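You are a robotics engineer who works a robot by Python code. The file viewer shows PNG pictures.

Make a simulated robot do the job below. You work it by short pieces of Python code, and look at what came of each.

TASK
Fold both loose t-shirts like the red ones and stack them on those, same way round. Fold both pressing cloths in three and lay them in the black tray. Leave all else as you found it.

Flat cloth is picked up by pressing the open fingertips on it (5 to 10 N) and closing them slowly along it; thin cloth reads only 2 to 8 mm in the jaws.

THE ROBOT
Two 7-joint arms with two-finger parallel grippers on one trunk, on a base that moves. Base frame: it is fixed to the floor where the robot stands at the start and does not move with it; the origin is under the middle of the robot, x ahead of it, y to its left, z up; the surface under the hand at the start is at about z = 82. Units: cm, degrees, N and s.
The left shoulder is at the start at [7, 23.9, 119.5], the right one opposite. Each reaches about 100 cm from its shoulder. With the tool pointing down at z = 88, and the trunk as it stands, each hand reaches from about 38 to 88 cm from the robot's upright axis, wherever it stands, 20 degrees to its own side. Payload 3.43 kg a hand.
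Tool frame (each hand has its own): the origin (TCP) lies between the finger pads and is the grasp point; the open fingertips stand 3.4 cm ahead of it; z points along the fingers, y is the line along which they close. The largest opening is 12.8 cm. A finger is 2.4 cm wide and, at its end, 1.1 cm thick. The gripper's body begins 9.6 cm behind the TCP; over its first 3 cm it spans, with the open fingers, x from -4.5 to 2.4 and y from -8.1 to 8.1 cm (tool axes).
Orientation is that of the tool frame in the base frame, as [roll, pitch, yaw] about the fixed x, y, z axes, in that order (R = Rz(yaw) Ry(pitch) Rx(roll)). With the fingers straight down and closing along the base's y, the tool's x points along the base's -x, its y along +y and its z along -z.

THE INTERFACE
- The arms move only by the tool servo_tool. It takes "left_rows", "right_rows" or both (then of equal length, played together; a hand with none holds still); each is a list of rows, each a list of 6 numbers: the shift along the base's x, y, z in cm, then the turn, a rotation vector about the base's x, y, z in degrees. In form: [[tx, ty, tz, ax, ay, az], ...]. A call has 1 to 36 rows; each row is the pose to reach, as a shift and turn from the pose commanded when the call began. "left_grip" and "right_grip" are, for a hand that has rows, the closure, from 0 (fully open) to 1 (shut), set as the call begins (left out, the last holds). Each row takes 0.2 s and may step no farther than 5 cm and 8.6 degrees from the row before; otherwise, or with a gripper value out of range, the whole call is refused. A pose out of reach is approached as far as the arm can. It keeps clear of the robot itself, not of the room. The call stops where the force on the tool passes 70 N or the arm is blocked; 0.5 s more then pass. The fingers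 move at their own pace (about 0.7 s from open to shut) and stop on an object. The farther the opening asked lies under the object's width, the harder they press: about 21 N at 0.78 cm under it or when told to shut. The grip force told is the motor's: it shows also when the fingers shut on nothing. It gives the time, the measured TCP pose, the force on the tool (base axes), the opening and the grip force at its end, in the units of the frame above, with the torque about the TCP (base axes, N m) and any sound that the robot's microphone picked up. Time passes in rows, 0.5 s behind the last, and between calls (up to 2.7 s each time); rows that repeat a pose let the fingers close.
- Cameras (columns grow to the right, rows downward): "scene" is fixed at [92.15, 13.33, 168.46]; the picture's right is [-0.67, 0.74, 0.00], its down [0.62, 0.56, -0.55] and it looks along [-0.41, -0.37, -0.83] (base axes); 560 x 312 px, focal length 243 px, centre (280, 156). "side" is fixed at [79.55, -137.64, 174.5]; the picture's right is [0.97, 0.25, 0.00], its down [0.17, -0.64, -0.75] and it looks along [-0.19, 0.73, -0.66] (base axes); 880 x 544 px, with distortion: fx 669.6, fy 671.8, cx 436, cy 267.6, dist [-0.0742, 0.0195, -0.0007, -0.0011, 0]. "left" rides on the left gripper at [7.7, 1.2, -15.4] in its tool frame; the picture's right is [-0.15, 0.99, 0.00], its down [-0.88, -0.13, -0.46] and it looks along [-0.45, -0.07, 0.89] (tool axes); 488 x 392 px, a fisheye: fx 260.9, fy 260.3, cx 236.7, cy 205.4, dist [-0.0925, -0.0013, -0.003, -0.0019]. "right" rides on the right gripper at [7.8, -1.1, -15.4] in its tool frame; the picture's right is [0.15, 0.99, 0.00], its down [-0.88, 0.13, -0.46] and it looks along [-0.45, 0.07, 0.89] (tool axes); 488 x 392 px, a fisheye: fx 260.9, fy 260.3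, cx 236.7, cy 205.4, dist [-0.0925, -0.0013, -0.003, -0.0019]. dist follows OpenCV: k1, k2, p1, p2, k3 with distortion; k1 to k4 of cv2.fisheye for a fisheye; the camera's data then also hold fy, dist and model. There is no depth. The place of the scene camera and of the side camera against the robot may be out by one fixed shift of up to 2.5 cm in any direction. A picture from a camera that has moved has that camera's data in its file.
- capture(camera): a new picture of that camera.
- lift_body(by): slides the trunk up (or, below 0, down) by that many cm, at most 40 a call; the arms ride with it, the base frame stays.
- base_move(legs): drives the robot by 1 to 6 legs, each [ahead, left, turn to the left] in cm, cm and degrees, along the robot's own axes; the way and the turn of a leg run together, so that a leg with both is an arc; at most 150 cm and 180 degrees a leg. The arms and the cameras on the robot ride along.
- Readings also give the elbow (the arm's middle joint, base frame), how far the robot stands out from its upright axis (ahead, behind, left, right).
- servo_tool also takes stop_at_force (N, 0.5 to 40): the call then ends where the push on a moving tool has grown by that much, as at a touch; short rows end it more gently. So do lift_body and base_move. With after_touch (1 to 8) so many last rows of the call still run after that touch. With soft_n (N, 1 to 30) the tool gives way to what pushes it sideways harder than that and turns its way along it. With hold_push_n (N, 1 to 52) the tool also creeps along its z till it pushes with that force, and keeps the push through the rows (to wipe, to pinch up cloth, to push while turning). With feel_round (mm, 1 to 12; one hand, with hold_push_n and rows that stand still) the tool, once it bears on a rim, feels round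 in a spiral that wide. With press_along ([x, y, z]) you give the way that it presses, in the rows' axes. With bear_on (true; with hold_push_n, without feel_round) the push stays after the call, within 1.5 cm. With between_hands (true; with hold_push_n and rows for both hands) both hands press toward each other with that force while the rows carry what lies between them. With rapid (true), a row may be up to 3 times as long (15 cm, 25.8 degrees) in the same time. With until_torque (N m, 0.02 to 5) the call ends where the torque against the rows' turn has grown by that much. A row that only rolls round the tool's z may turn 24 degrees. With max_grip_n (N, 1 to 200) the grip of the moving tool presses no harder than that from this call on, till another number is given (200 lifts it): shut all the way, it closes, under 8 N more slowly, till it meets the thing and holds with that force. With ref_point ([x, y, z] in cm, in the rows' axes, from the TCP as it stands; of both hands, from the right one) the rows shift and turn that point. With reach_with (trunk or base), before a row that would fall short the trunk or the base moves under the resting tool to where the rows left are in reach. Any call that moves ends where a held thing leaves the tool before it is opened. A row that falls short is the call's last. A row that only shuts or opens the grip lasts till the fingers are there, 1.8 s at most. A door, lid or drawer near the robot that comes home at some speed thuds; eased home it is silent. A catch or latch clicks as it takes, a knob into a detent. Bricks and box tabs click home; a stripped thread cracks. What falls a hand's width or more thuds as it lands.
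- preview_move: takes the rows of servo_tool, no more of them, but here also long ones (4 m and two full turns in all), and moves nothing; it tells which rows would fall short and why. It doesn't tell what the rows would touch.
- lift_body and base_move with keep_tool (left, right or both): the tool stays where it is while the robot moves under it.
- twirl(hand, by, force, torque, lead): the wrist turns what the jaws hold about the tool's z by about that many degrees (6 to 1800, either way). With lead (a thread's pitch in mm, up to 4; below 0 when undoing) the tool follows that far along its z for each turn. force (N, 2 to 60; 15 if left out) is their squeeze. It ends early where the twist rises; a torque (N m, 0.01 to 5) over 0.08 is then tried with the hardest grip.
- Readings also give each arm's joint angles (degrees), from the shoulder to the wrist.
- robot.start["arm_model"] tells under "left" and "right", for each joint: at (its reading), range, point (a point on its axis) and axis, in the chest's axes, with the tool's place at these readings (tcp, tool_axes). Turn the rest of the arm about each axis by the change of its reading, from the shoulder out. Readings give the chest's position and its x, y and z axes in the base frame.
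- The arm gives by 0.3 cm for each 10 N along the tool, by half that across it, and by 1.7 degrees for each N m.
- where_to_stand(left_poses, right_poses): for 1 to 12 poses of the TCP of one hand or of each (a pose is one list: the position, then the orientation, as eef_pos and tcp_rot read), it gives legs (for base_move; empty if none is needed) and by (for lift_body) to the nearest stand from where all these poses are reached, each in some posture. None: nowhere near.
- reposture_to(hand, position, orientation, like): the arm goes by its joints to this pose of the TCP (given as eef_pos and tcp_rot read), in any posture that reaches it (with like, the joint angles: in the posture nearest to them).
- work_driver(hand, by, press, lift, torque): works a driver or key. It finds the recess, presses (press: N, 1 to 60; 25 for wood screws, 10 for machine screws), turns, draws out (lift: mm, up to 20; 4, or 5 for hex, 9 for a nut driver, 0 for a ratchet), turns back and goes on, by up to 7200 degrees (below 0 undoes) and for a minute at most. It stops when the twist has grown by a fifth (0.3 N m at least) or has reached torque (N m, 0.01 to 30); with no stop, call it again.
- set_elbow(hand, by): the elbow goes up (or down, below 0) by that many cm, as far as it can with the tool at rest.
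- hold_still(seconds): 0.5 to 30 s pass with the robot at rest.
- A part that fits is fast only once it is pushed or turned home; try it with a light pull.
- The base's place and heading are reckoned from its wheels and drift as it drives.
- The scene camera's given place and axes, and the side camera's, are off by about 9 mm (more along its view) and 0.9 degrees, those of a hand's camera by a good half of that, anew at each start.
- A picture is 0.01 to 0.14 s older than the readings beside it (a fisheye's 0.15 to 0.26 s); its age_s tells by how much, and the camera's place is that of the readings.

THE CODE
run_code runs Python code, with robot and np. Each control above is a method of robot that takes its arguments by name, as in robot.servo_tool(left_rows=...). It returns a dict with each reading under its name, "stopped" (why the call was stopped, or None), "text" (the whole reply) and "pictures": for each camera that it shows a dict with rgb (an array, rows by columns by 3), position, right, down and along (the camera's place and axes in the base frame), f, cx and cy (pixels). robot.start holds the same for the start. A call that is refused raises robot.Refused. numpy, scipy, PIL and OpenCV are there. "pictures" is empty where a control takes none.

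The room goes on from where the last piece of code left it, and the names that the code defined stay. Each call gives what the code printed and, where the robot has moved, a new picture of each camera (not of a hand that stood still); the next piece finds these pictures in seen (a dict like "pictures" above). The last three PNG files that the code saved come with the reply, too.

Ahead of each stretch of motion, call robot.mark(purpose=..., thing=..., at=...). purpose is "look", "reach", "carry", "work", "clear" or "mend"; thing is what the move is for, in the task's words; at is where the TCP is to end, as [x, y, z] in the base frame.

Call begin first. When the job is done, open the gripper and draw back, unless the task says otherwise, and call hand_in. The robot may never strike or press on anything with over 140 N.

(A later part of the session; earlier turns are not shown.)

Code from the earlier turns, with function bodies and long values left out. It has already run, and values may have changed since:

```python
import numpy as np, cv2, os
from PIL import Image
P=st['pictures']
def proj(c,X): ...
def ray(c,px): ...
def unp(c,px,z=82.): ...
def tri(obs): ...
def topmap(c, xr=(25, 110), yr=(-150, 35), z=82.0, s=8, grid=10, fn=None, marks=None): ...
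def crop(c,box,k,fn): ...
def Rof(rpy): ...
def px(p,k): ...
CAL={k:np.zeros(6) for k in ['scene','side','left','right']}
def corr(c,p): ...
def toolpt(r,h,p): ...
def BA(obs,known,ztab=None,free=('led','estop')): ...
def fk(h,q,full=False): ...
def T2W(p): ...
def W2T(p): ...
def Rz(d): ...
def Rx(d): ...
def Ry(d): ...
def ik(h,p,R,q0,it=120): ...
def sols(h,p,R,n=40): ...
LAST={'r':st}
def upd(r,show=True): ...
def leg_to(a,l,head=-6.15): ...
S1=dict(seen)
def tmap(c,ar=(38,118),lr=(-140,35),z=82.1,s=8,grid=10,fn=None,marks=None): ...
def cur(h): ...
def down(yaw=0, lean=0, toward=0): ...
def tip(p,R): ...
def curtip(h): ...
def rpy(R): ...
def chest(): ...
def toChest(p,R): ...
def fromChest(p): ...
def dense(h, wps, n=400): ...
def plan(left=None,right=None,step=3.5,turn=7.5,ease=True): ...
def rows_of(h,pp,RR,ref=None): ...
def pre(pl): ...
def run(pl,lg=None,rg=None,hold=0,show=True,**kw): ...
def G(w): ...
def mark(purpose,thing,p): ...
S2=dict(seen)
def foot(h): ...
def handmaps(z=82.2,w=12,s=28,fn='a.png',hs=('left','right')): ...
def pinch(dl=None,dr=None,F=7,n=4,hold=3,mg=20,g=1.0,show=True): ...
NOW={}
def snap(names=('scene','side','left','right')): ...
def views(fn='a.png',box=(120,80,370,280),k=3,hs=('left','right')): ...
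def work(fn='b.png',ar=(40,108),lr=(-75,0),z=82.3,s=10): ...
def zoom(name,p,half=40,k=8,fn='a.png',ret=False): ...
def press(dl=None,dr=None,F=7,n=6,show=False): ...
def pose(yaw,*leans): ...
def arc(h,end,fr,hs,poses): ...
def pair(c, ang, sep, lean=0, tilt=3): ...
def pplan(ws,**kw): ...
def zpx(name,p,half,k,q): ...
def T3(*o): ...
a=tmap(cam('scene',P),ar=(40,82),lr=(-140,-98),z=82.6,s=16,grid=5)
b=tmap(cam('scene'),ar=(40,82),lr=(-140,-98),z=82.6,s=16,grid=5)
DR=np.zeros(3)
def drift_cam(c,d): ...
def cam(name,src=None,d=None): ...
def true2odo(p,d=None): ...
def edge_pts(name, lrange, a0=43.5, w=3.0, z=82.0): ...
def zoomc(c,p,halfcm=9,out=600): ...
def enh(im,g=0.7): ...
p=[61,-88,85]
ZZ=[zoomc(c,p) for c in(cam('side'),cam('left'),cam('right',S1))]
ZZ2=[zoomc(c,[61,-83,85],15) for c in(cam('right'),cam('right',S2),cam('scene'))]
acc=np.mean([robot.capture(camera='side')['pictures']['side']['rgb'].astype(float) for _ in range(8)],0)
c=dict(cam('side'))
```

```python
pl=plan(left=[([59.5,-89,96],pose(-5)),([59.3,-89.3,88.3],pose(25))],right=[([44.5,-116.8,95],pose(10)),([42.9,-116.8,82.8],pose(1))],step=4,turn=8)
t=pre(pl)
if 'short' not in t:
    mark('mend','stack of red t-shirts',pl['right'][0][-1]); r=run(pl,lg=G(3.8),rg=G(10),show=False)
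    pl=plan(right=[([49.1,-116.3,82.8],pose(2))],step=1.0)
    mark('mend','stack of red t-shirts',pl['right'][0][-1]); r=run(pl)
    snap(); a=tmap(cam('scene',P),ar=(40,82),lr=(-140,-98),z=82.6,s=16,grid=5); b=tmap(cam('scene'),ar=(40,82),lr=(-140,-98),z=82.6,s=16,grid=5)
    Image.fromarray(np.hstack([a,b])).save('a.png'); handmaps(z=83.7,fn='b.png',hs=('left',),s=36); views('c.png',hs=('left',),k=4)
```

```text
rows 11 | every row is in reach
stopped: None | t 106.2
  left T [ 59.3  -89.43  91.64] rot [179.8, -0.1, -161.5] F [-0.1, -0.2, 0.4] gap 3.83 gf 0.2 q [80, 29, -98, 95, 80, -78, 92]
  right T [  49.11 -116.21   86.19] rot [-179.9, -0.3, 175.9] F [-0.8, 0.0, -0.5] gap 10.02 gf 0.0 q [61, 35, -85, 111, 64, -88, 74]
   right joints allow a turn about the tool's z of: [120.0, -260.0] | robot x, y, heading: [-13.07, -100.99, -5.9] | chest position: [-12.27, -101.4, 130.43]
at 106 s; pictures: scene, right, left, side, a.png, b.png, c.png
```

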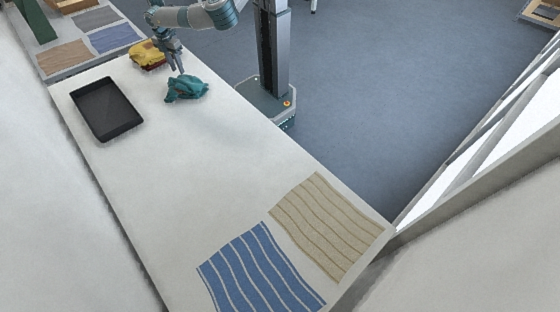

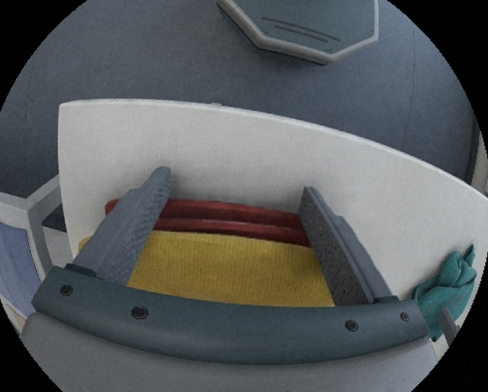

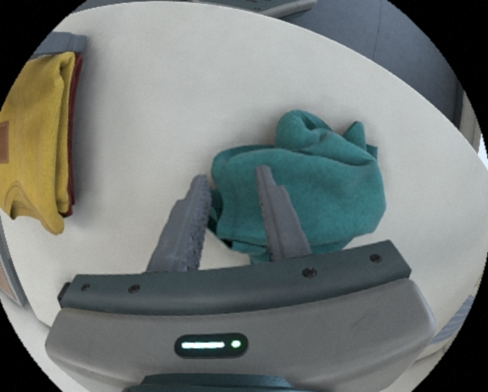

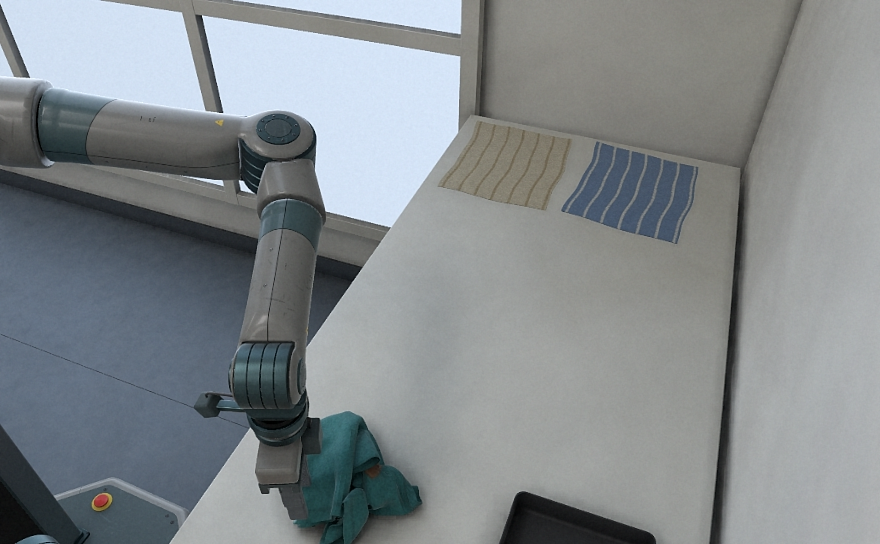

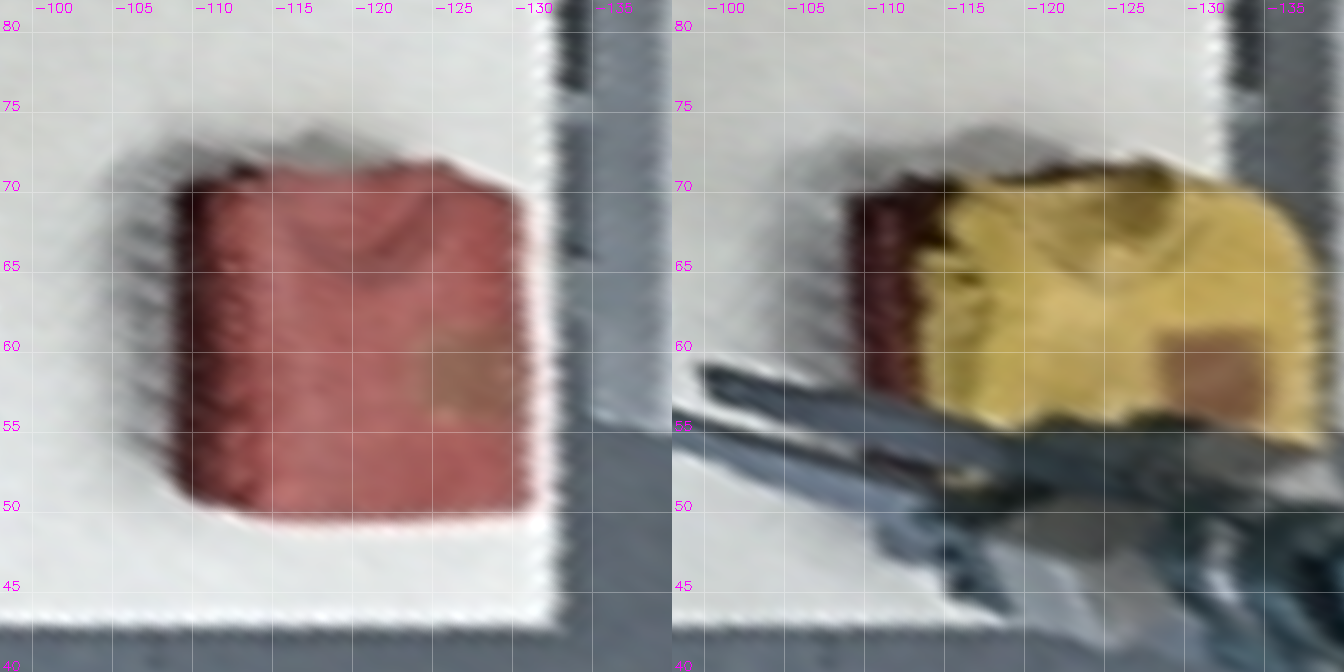

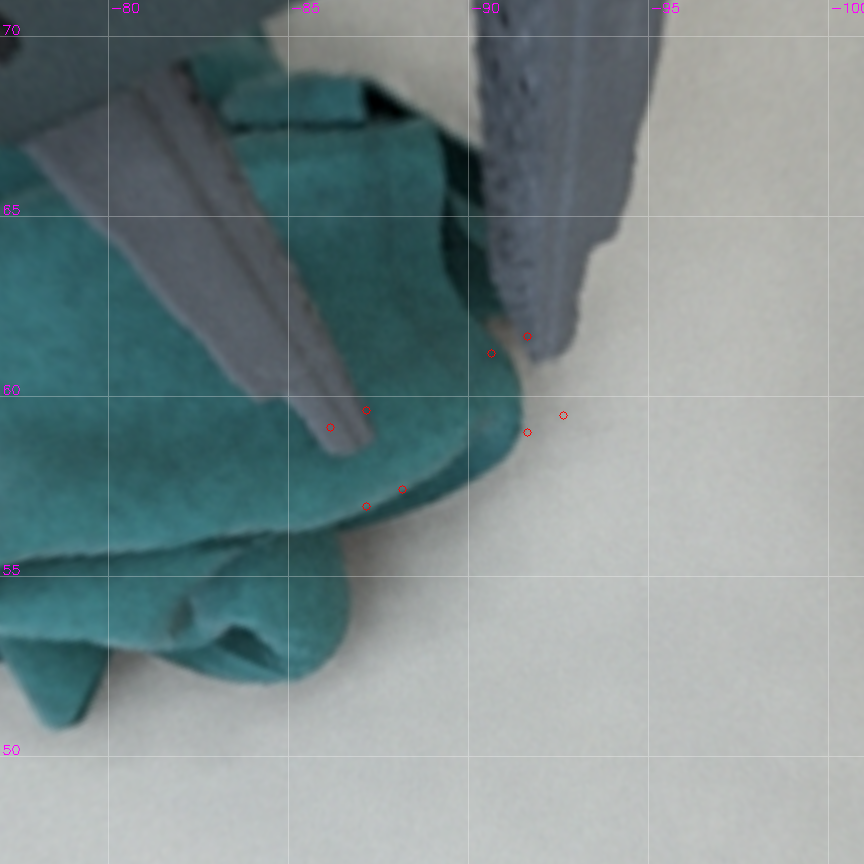

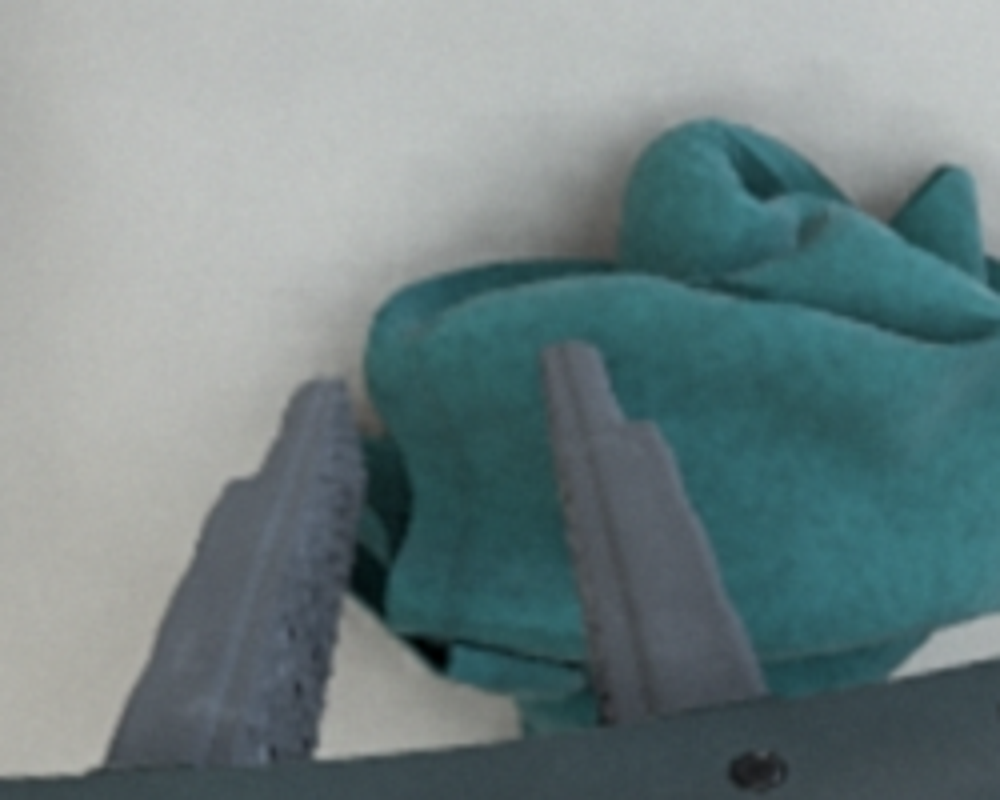

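```python
pl=plan(left=[([59.4,-89.1,87],pose(25)),([59.4,-89.0,84.8],pose(25)),([59.4,-89.0,83.4],pose(25))],right=[([47.5,-116.3,83.6],pose(2)),([46,-117,92],pose(20)),([48,-118,104],pose(45))],step=4,turn=8)
mark('reach','teal t-shirt',pl['left'][0][-1]); r=run(pl,show=False)
r=press((0,0),None,F=7,n=7,show=True)
r=pinch((-.3,.7),None,F=7,n=3,hold=2,mg=200)
snap(); views('c.png',hs=('left',),k=4); zoom('side',[60,-86,85],70,8,'a.png')
```

```text
stopped: None | t 110.0
  left T [ 59.45 -88.99  86.51] rot [180.0, 0.2, -161.0] F [0.1, -0.1, 6.2] gap 3.83 gf 0.1 q [76, 28, -99, 91, 76, -74, 91]
  right T [  48.04 -118.08  107.37] rot [179.8, 0.4, -141.4] F [0.0, 0.4, -0.3] gap 10.02 gf 0.2 q [81, 40, -77, 123, 88, -99, 38]
   left joints allow a turn about the tool's z of: [260.0, -80.0] | robot x, y, heading: [-13.07, -100.99, -5.9] | chest position: [-12.33, -101.43, 130.29]
stopped: None | t 111.1
  left T [ 59.11 -88.32  86.38] rot [-179.8, 0.2, -161.1] F [0.6, -0.8, 6.6] gap 0.78 gf 15.8 q [75, 29, -99, 92, 76, -74, 91]
  right T [  48.04 -118.1   107.37] rot [179.8, 0.4, -141.4] F [0.2, 0.2, -0.4] gap 10.02 gf 0.0 q [81, 40, -77, 123, 88, -99, 38]
   left joints allow a turn about the tool's z of: [260.0, -80.0] | robot x, y, heading: [-13.07, -100.99, -5.9] | chest position: [-12.34, -101.44, 130.29]
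at 111 s; pictures: scene, right, left, side, c.png, a.png
```

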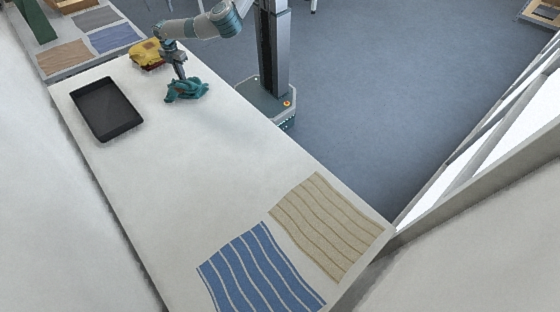

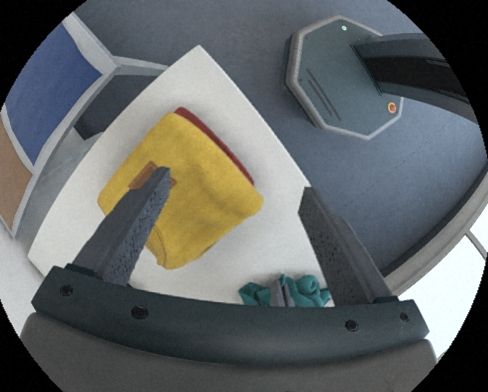

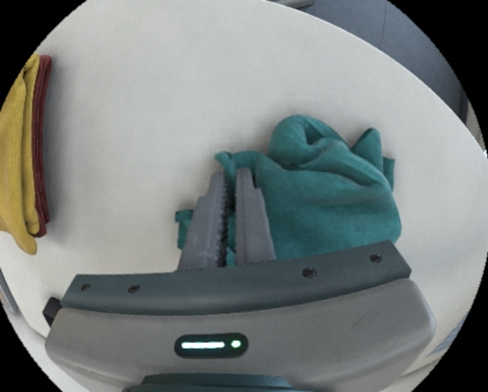

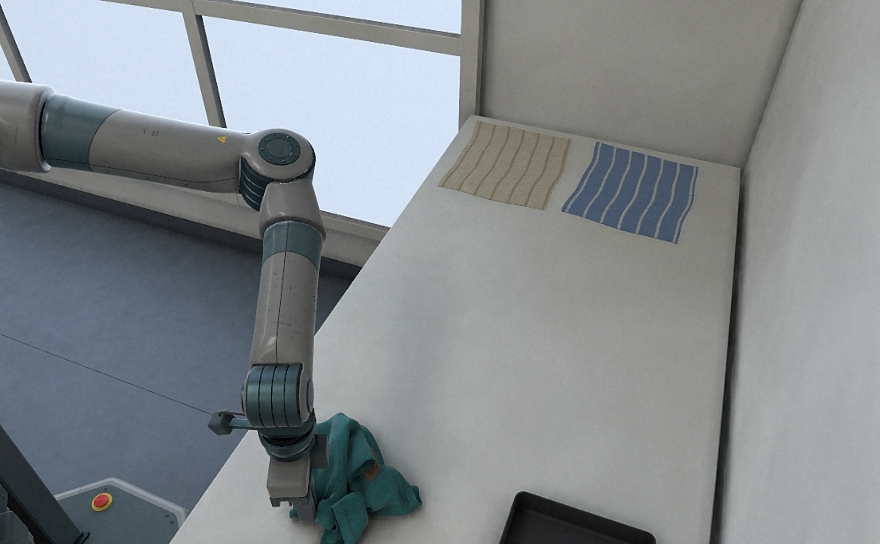

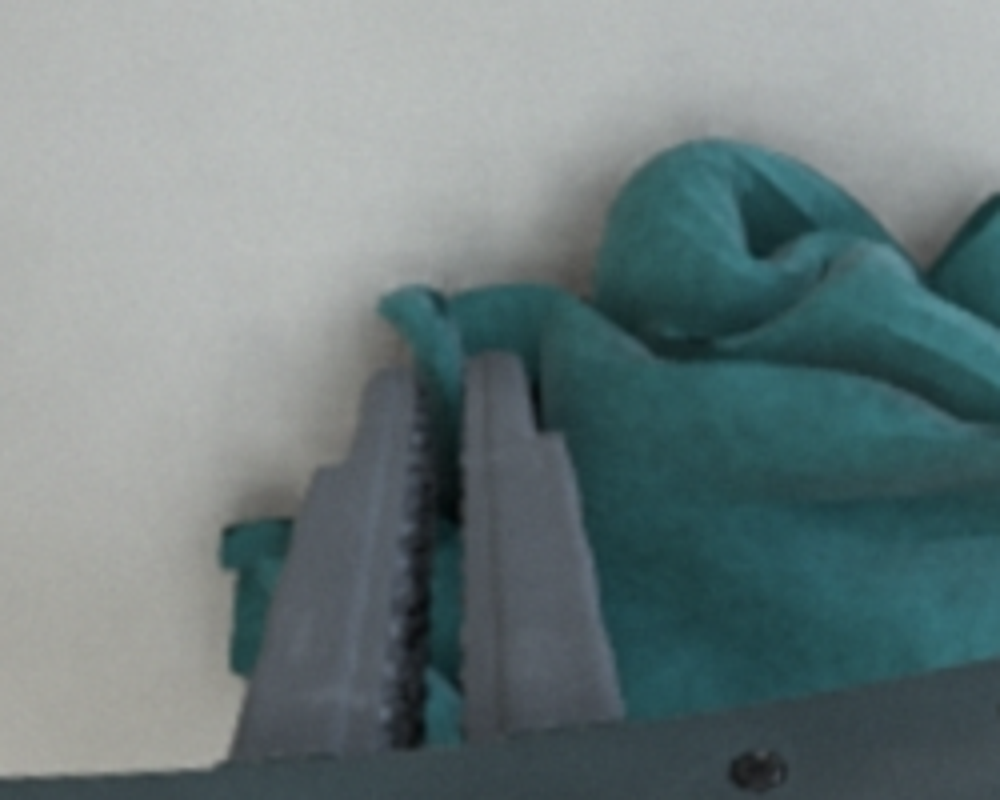

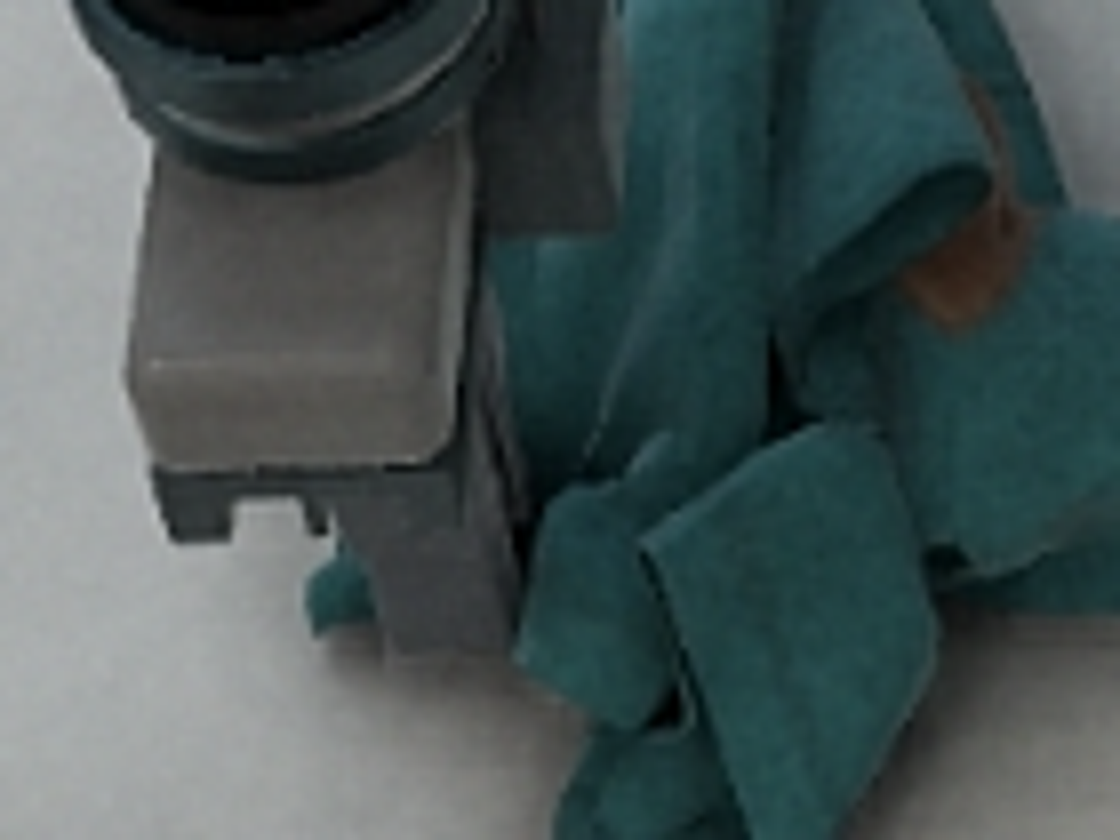

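```python
pl=plan(left=[([60,-86,100],pose(15)),([61,-84,122],pose(-15,(15,180))),([62,-84,143],pose(-50,(35,180)))],step=4.2,turn=8)
t=pre(pl)
if 'short' not in t:
    mark('carry','teal t-shirt',pl['left'][0][-1]); r=run(pl)
    snap(); Image.fromarray(np.hstack([enh(zoomc(cam(n),[62,-84,115],36,800)[0]) for n in('side','scene')])).save('a.png')
```

```text
rows 16 | every row is in reach
stopped: None | t 115.3
  left T [ 60.1  -83.91 145.52] rot [151.9, 21.4, 118.6] F [-2.1, 0.4, -1.1] gap 0.69 gf 13.9 q [122, 36, -78, 101, 90, -100, 15]
  right T [  48.05 -118.04  107.38] rot [179.8, 0.3, -141.4] F [-0.3, 0.0, -0.2] gap 10.02 gf 0.0 q [81, 40, -77, 123, 88, -99, 38]
   left joints allow a turn about the tool's z of: [180.0, -150.0] | robot x, y, heading: [-13.07, -100.99, -5.9] | chest position: [-12.3, -101.38, 130.4]
at 115 s; pictures: scene, left, side, a.png
```

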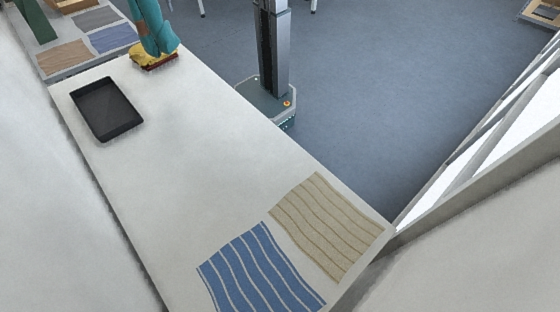

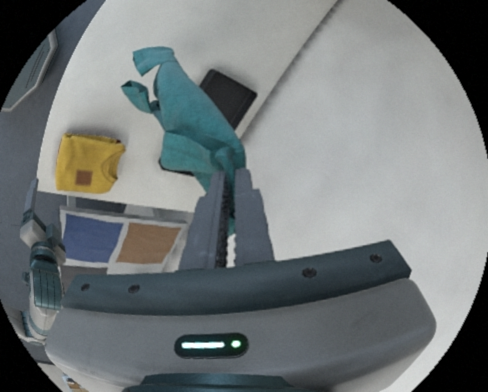

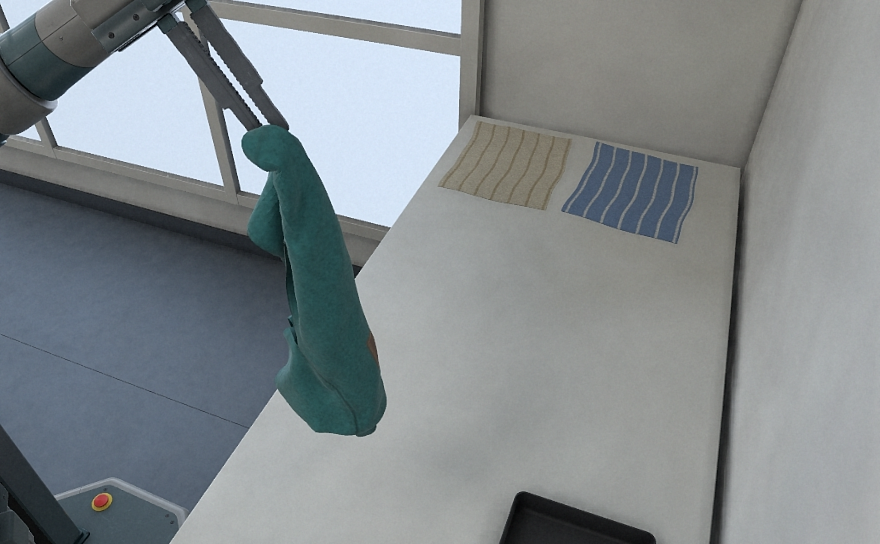

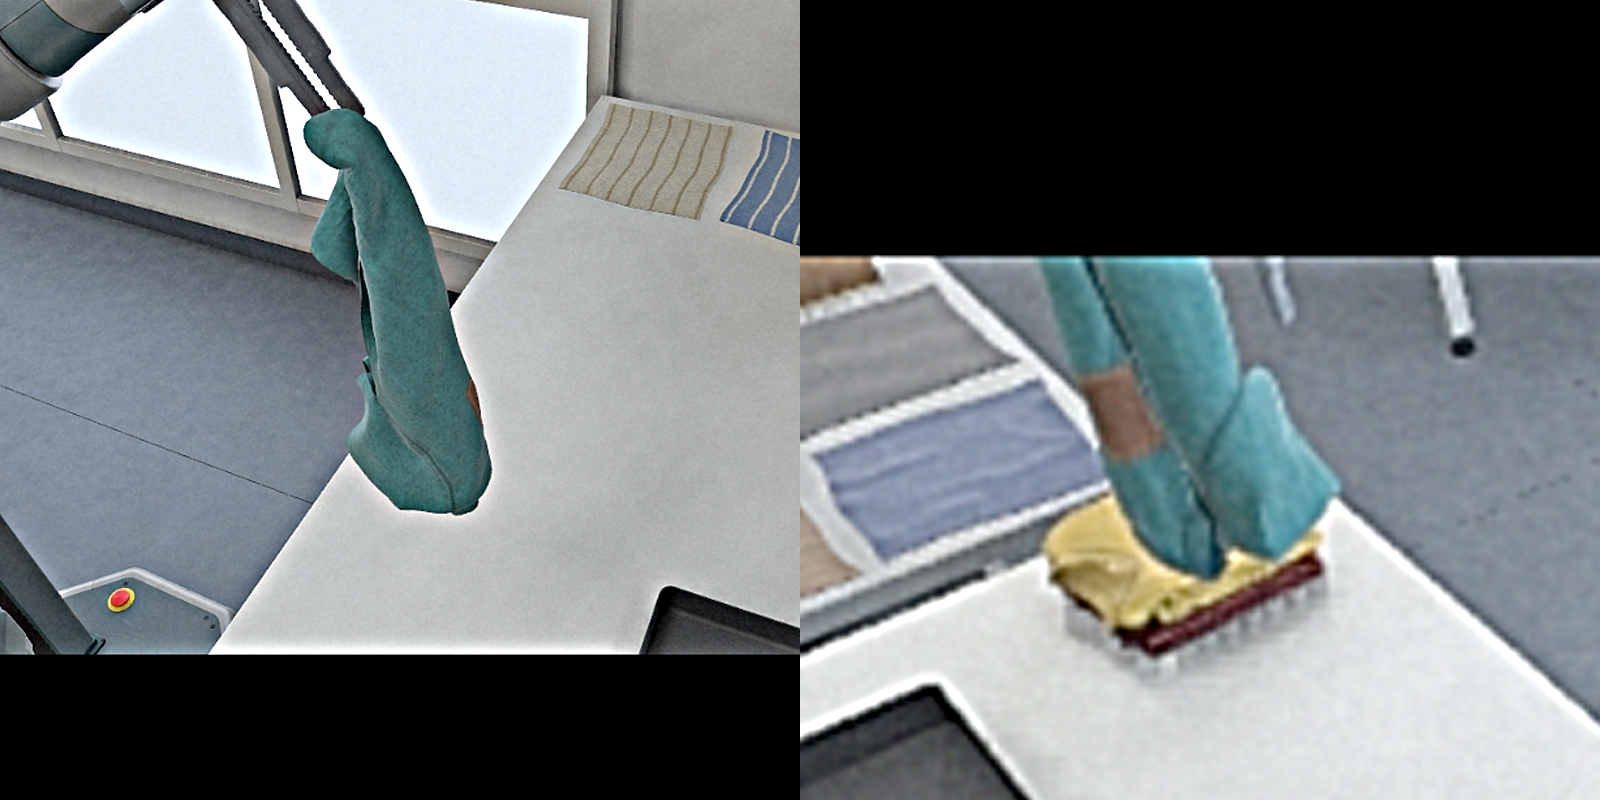

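```python
Image.fromarray(enh(crop(NOW['side'],(200,100,420,450),4,None),.6)).save('a.png')
Image.fromarray(enh(crop(NOW['left'],(100,30,300,250),5,None),.8)).save('b.png')
```

```text
at 115 s; pictures: a.png, b.png
```

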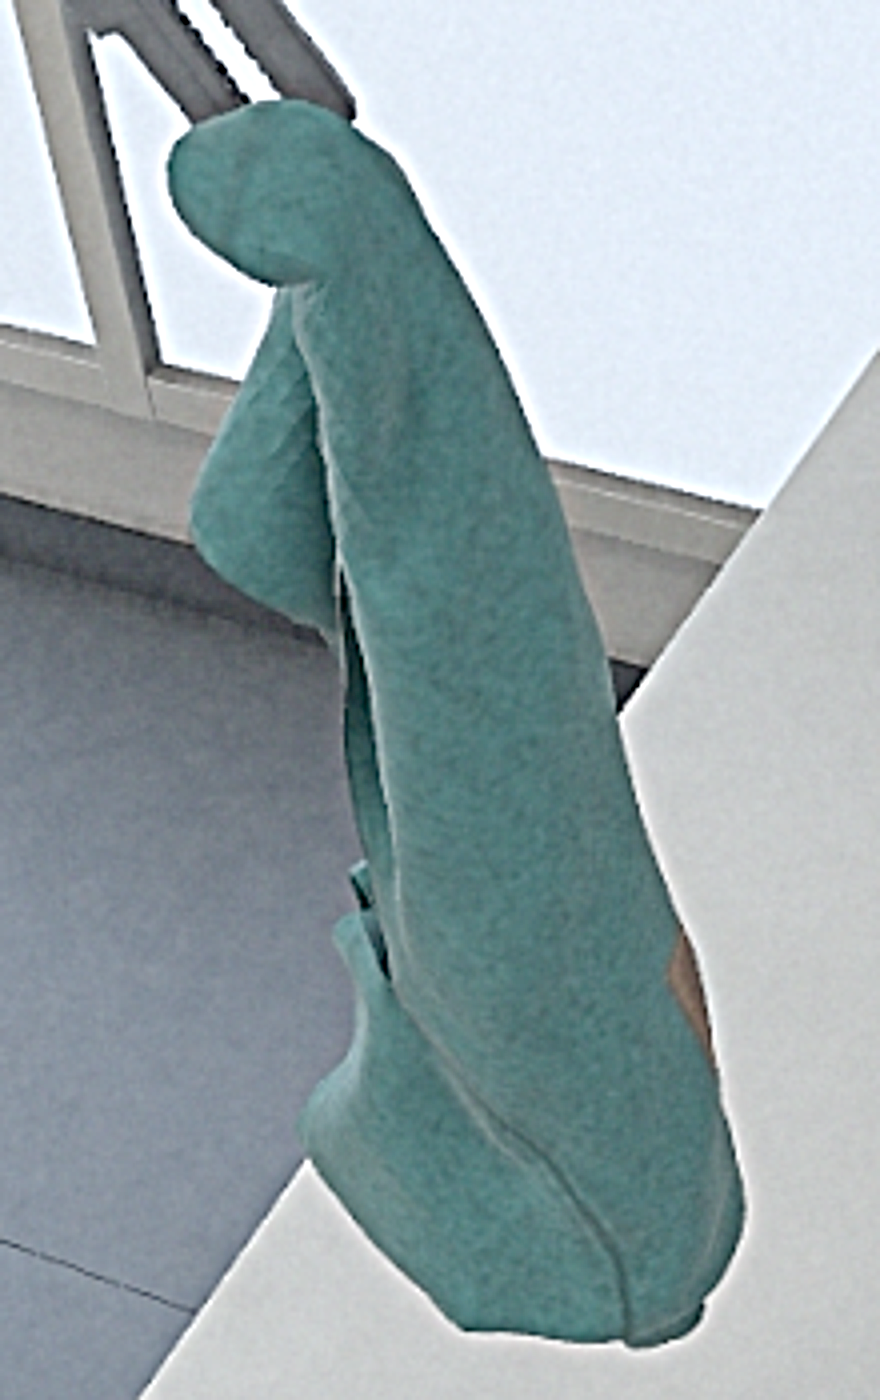

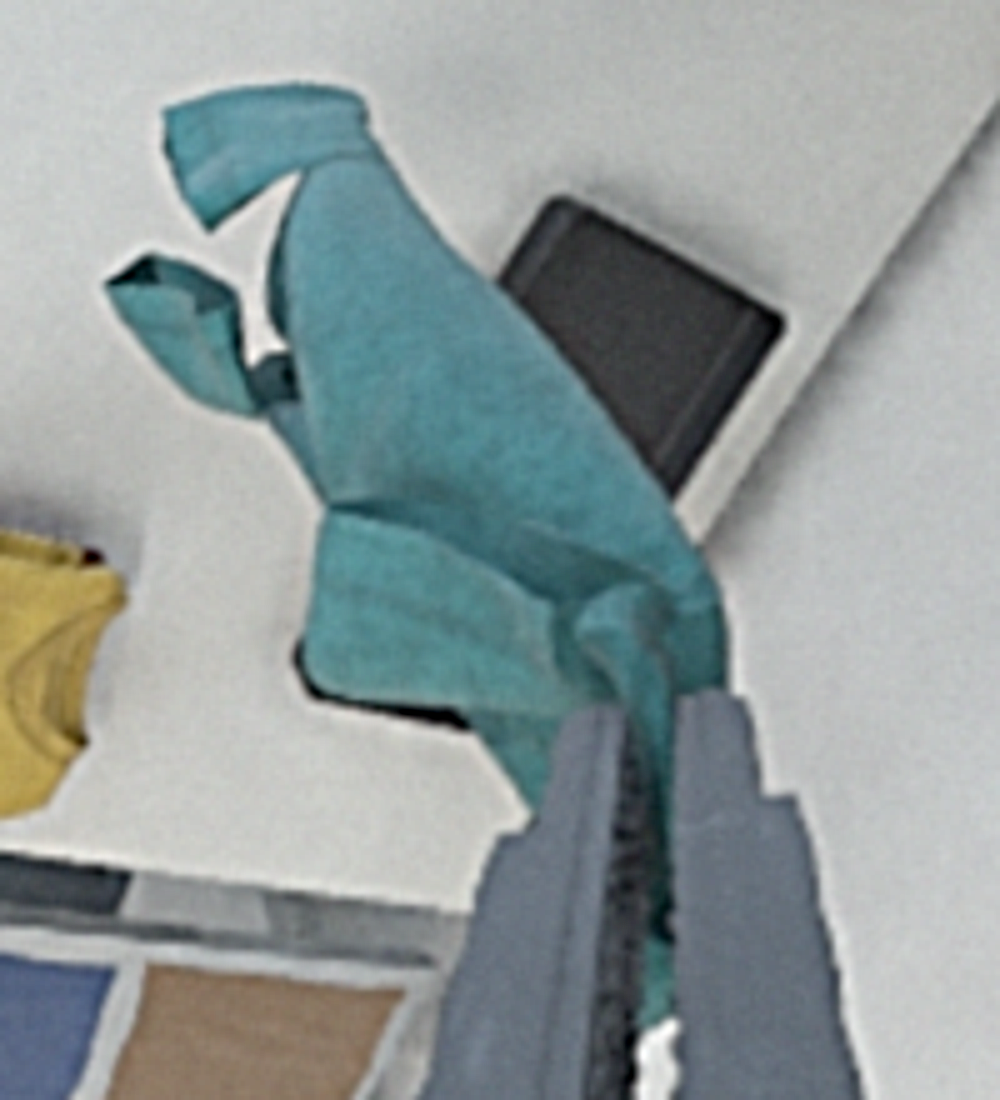

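```python
mark('carry','teal t-shirt',[76,-22,145.5])
r=upd(robot.base_move(legs=[leg_to(14,-39,-6.0)]))
snap(); pc=curtip('left')[0]; print(pc)
Image.fromarray(np.hstack([enh(zoomc(cam(n),pc-[0,0,22],28,850)[0]) for n in('side','scene')])).save('a.png')
```

```text
stopped: None | t 119.5
  left T [ 76.45 -18.97 145.47] rot [151.9, 21.4, 118.9] F [-1.8, 0.8, -1.2] gap 0.69 gf 13.9 q [122, 36, -78, 101, 90, -100, 15]
  right T [ 64.52 -53.15 107.38] rot [179.8, 0.3, -141.2] F [0.1, 0.6, -0.3] gap 10.02 gf 0.0 q [81, 40, -77, 123, 88, -99, 38]
   robot x, y, heading: [10.45, -38.8, -5.8] | chest position: [10.95, -38.79, 130.4]
[ 78.39164312 -18.94491347 142.67754821]
at 120 s; pictures: scene, right, left, side, a.png
```

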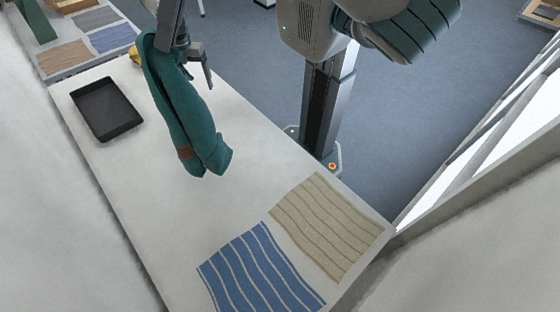

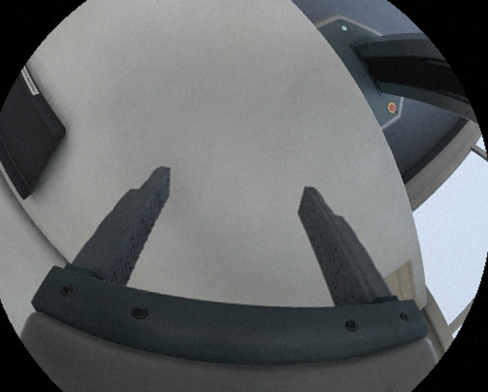

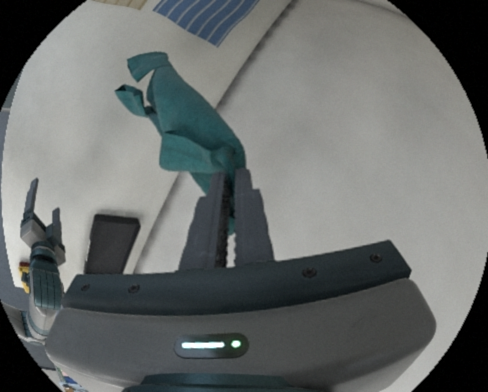

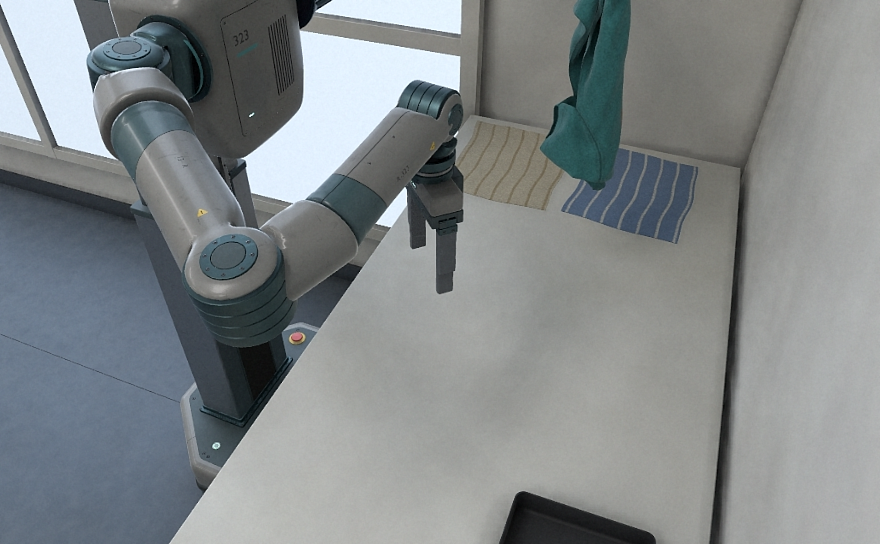

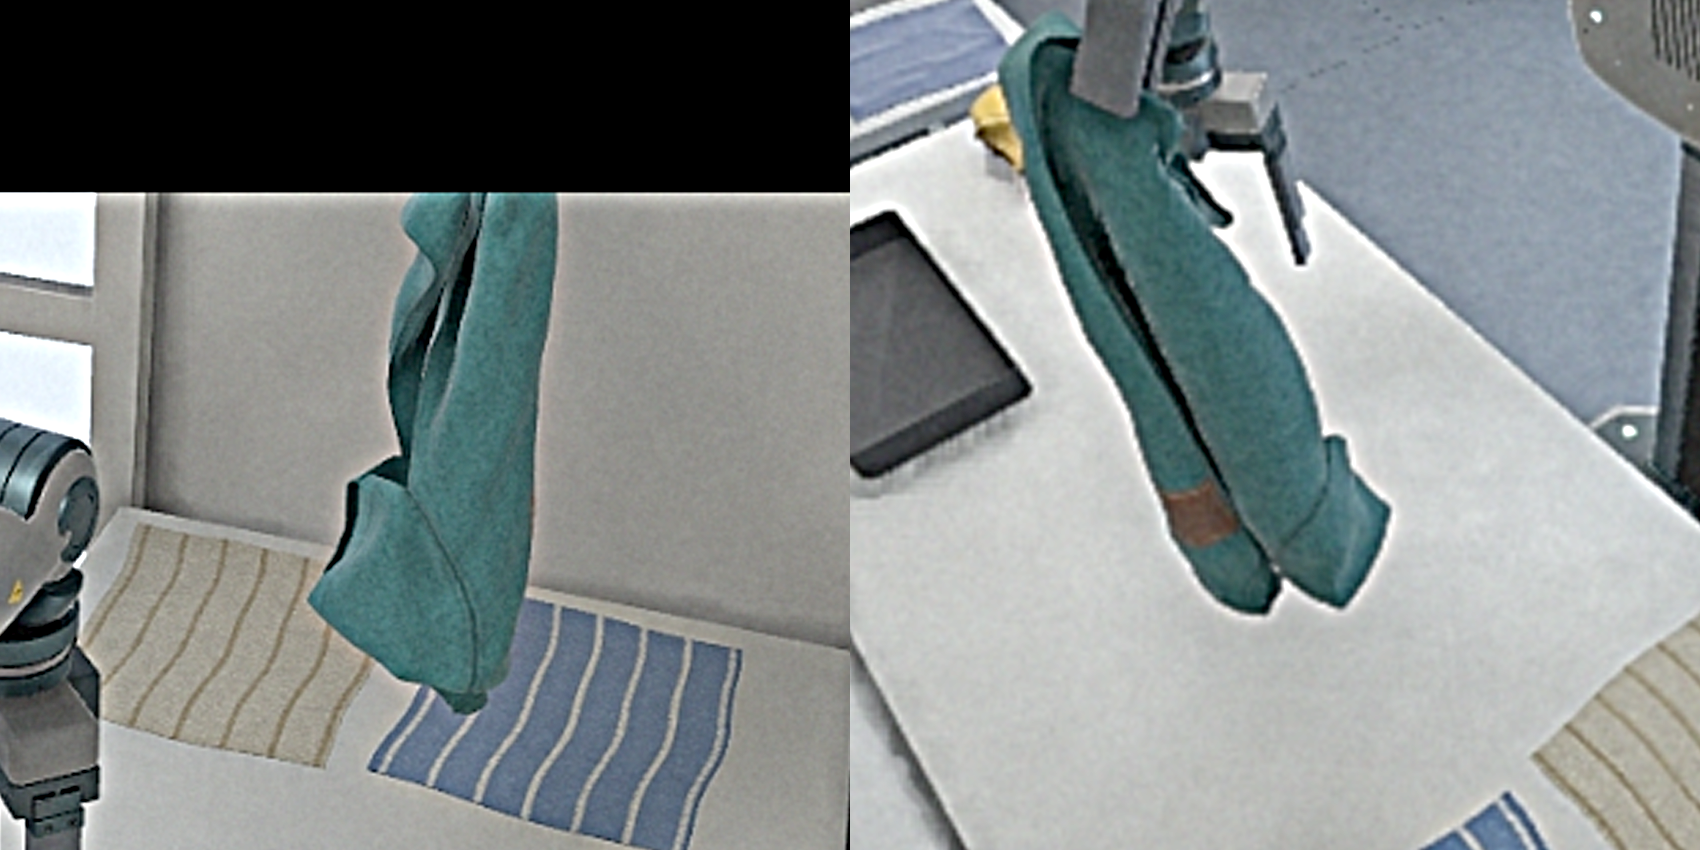

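```python
pl=plan(left=[([81,-30,139],pose(-50,(35,180)))],right=[([69,-52,126],pose(58,(60,238)))],step=3.5,turn=7.5)
t=pre(pl)
if 'short' not in t:
    mark('reach','teal t-shirt',pl['right'][0][-1]); r=run(pl,rg=G(6))
    snap(); pc=curtip('left')[0]
    Image.fromarray(np.hstack([enh(zoomc(cam(n),pc-[0,0,10],16,850)[0]) for n in('side','scene')])).save('a.png')
    Image.fromarray(enh(crop(NOW['right'],(80,0,400,320),4,None))[::-1,::-1]).save('b.png')
```

```text
rows 10 | every row is in reach
stopped: None | t 124.8
  left T [ 79.01 -30.12 141.84] rot [151.8, 21.7, 118.4] F [-1.8, 0.7, -1.5] gap 0.69 gf 13.9 q [119, 24, -81, 97, 85, -97, 23]
  right T [ 67.44 -54.69 127.72] rot [179.9, 60.1, -128.3] F [1.2, 1.1, -1.6] gap 6.01 gf 0.1 q [72, 66, -49, 134, 91, -53, 11]
   left joints allow a turn about the tool's z of: [190.0, -150.0] | right joints allow a turn about the tool's z of: [160.0, -180.0] | robot x, y, heading: [10.45, -38.81, -5.8] | chest position: [10.86, -38.96, 130.43]
at 125 s; pictures: scene, right, left, side, a.png, b.png
```

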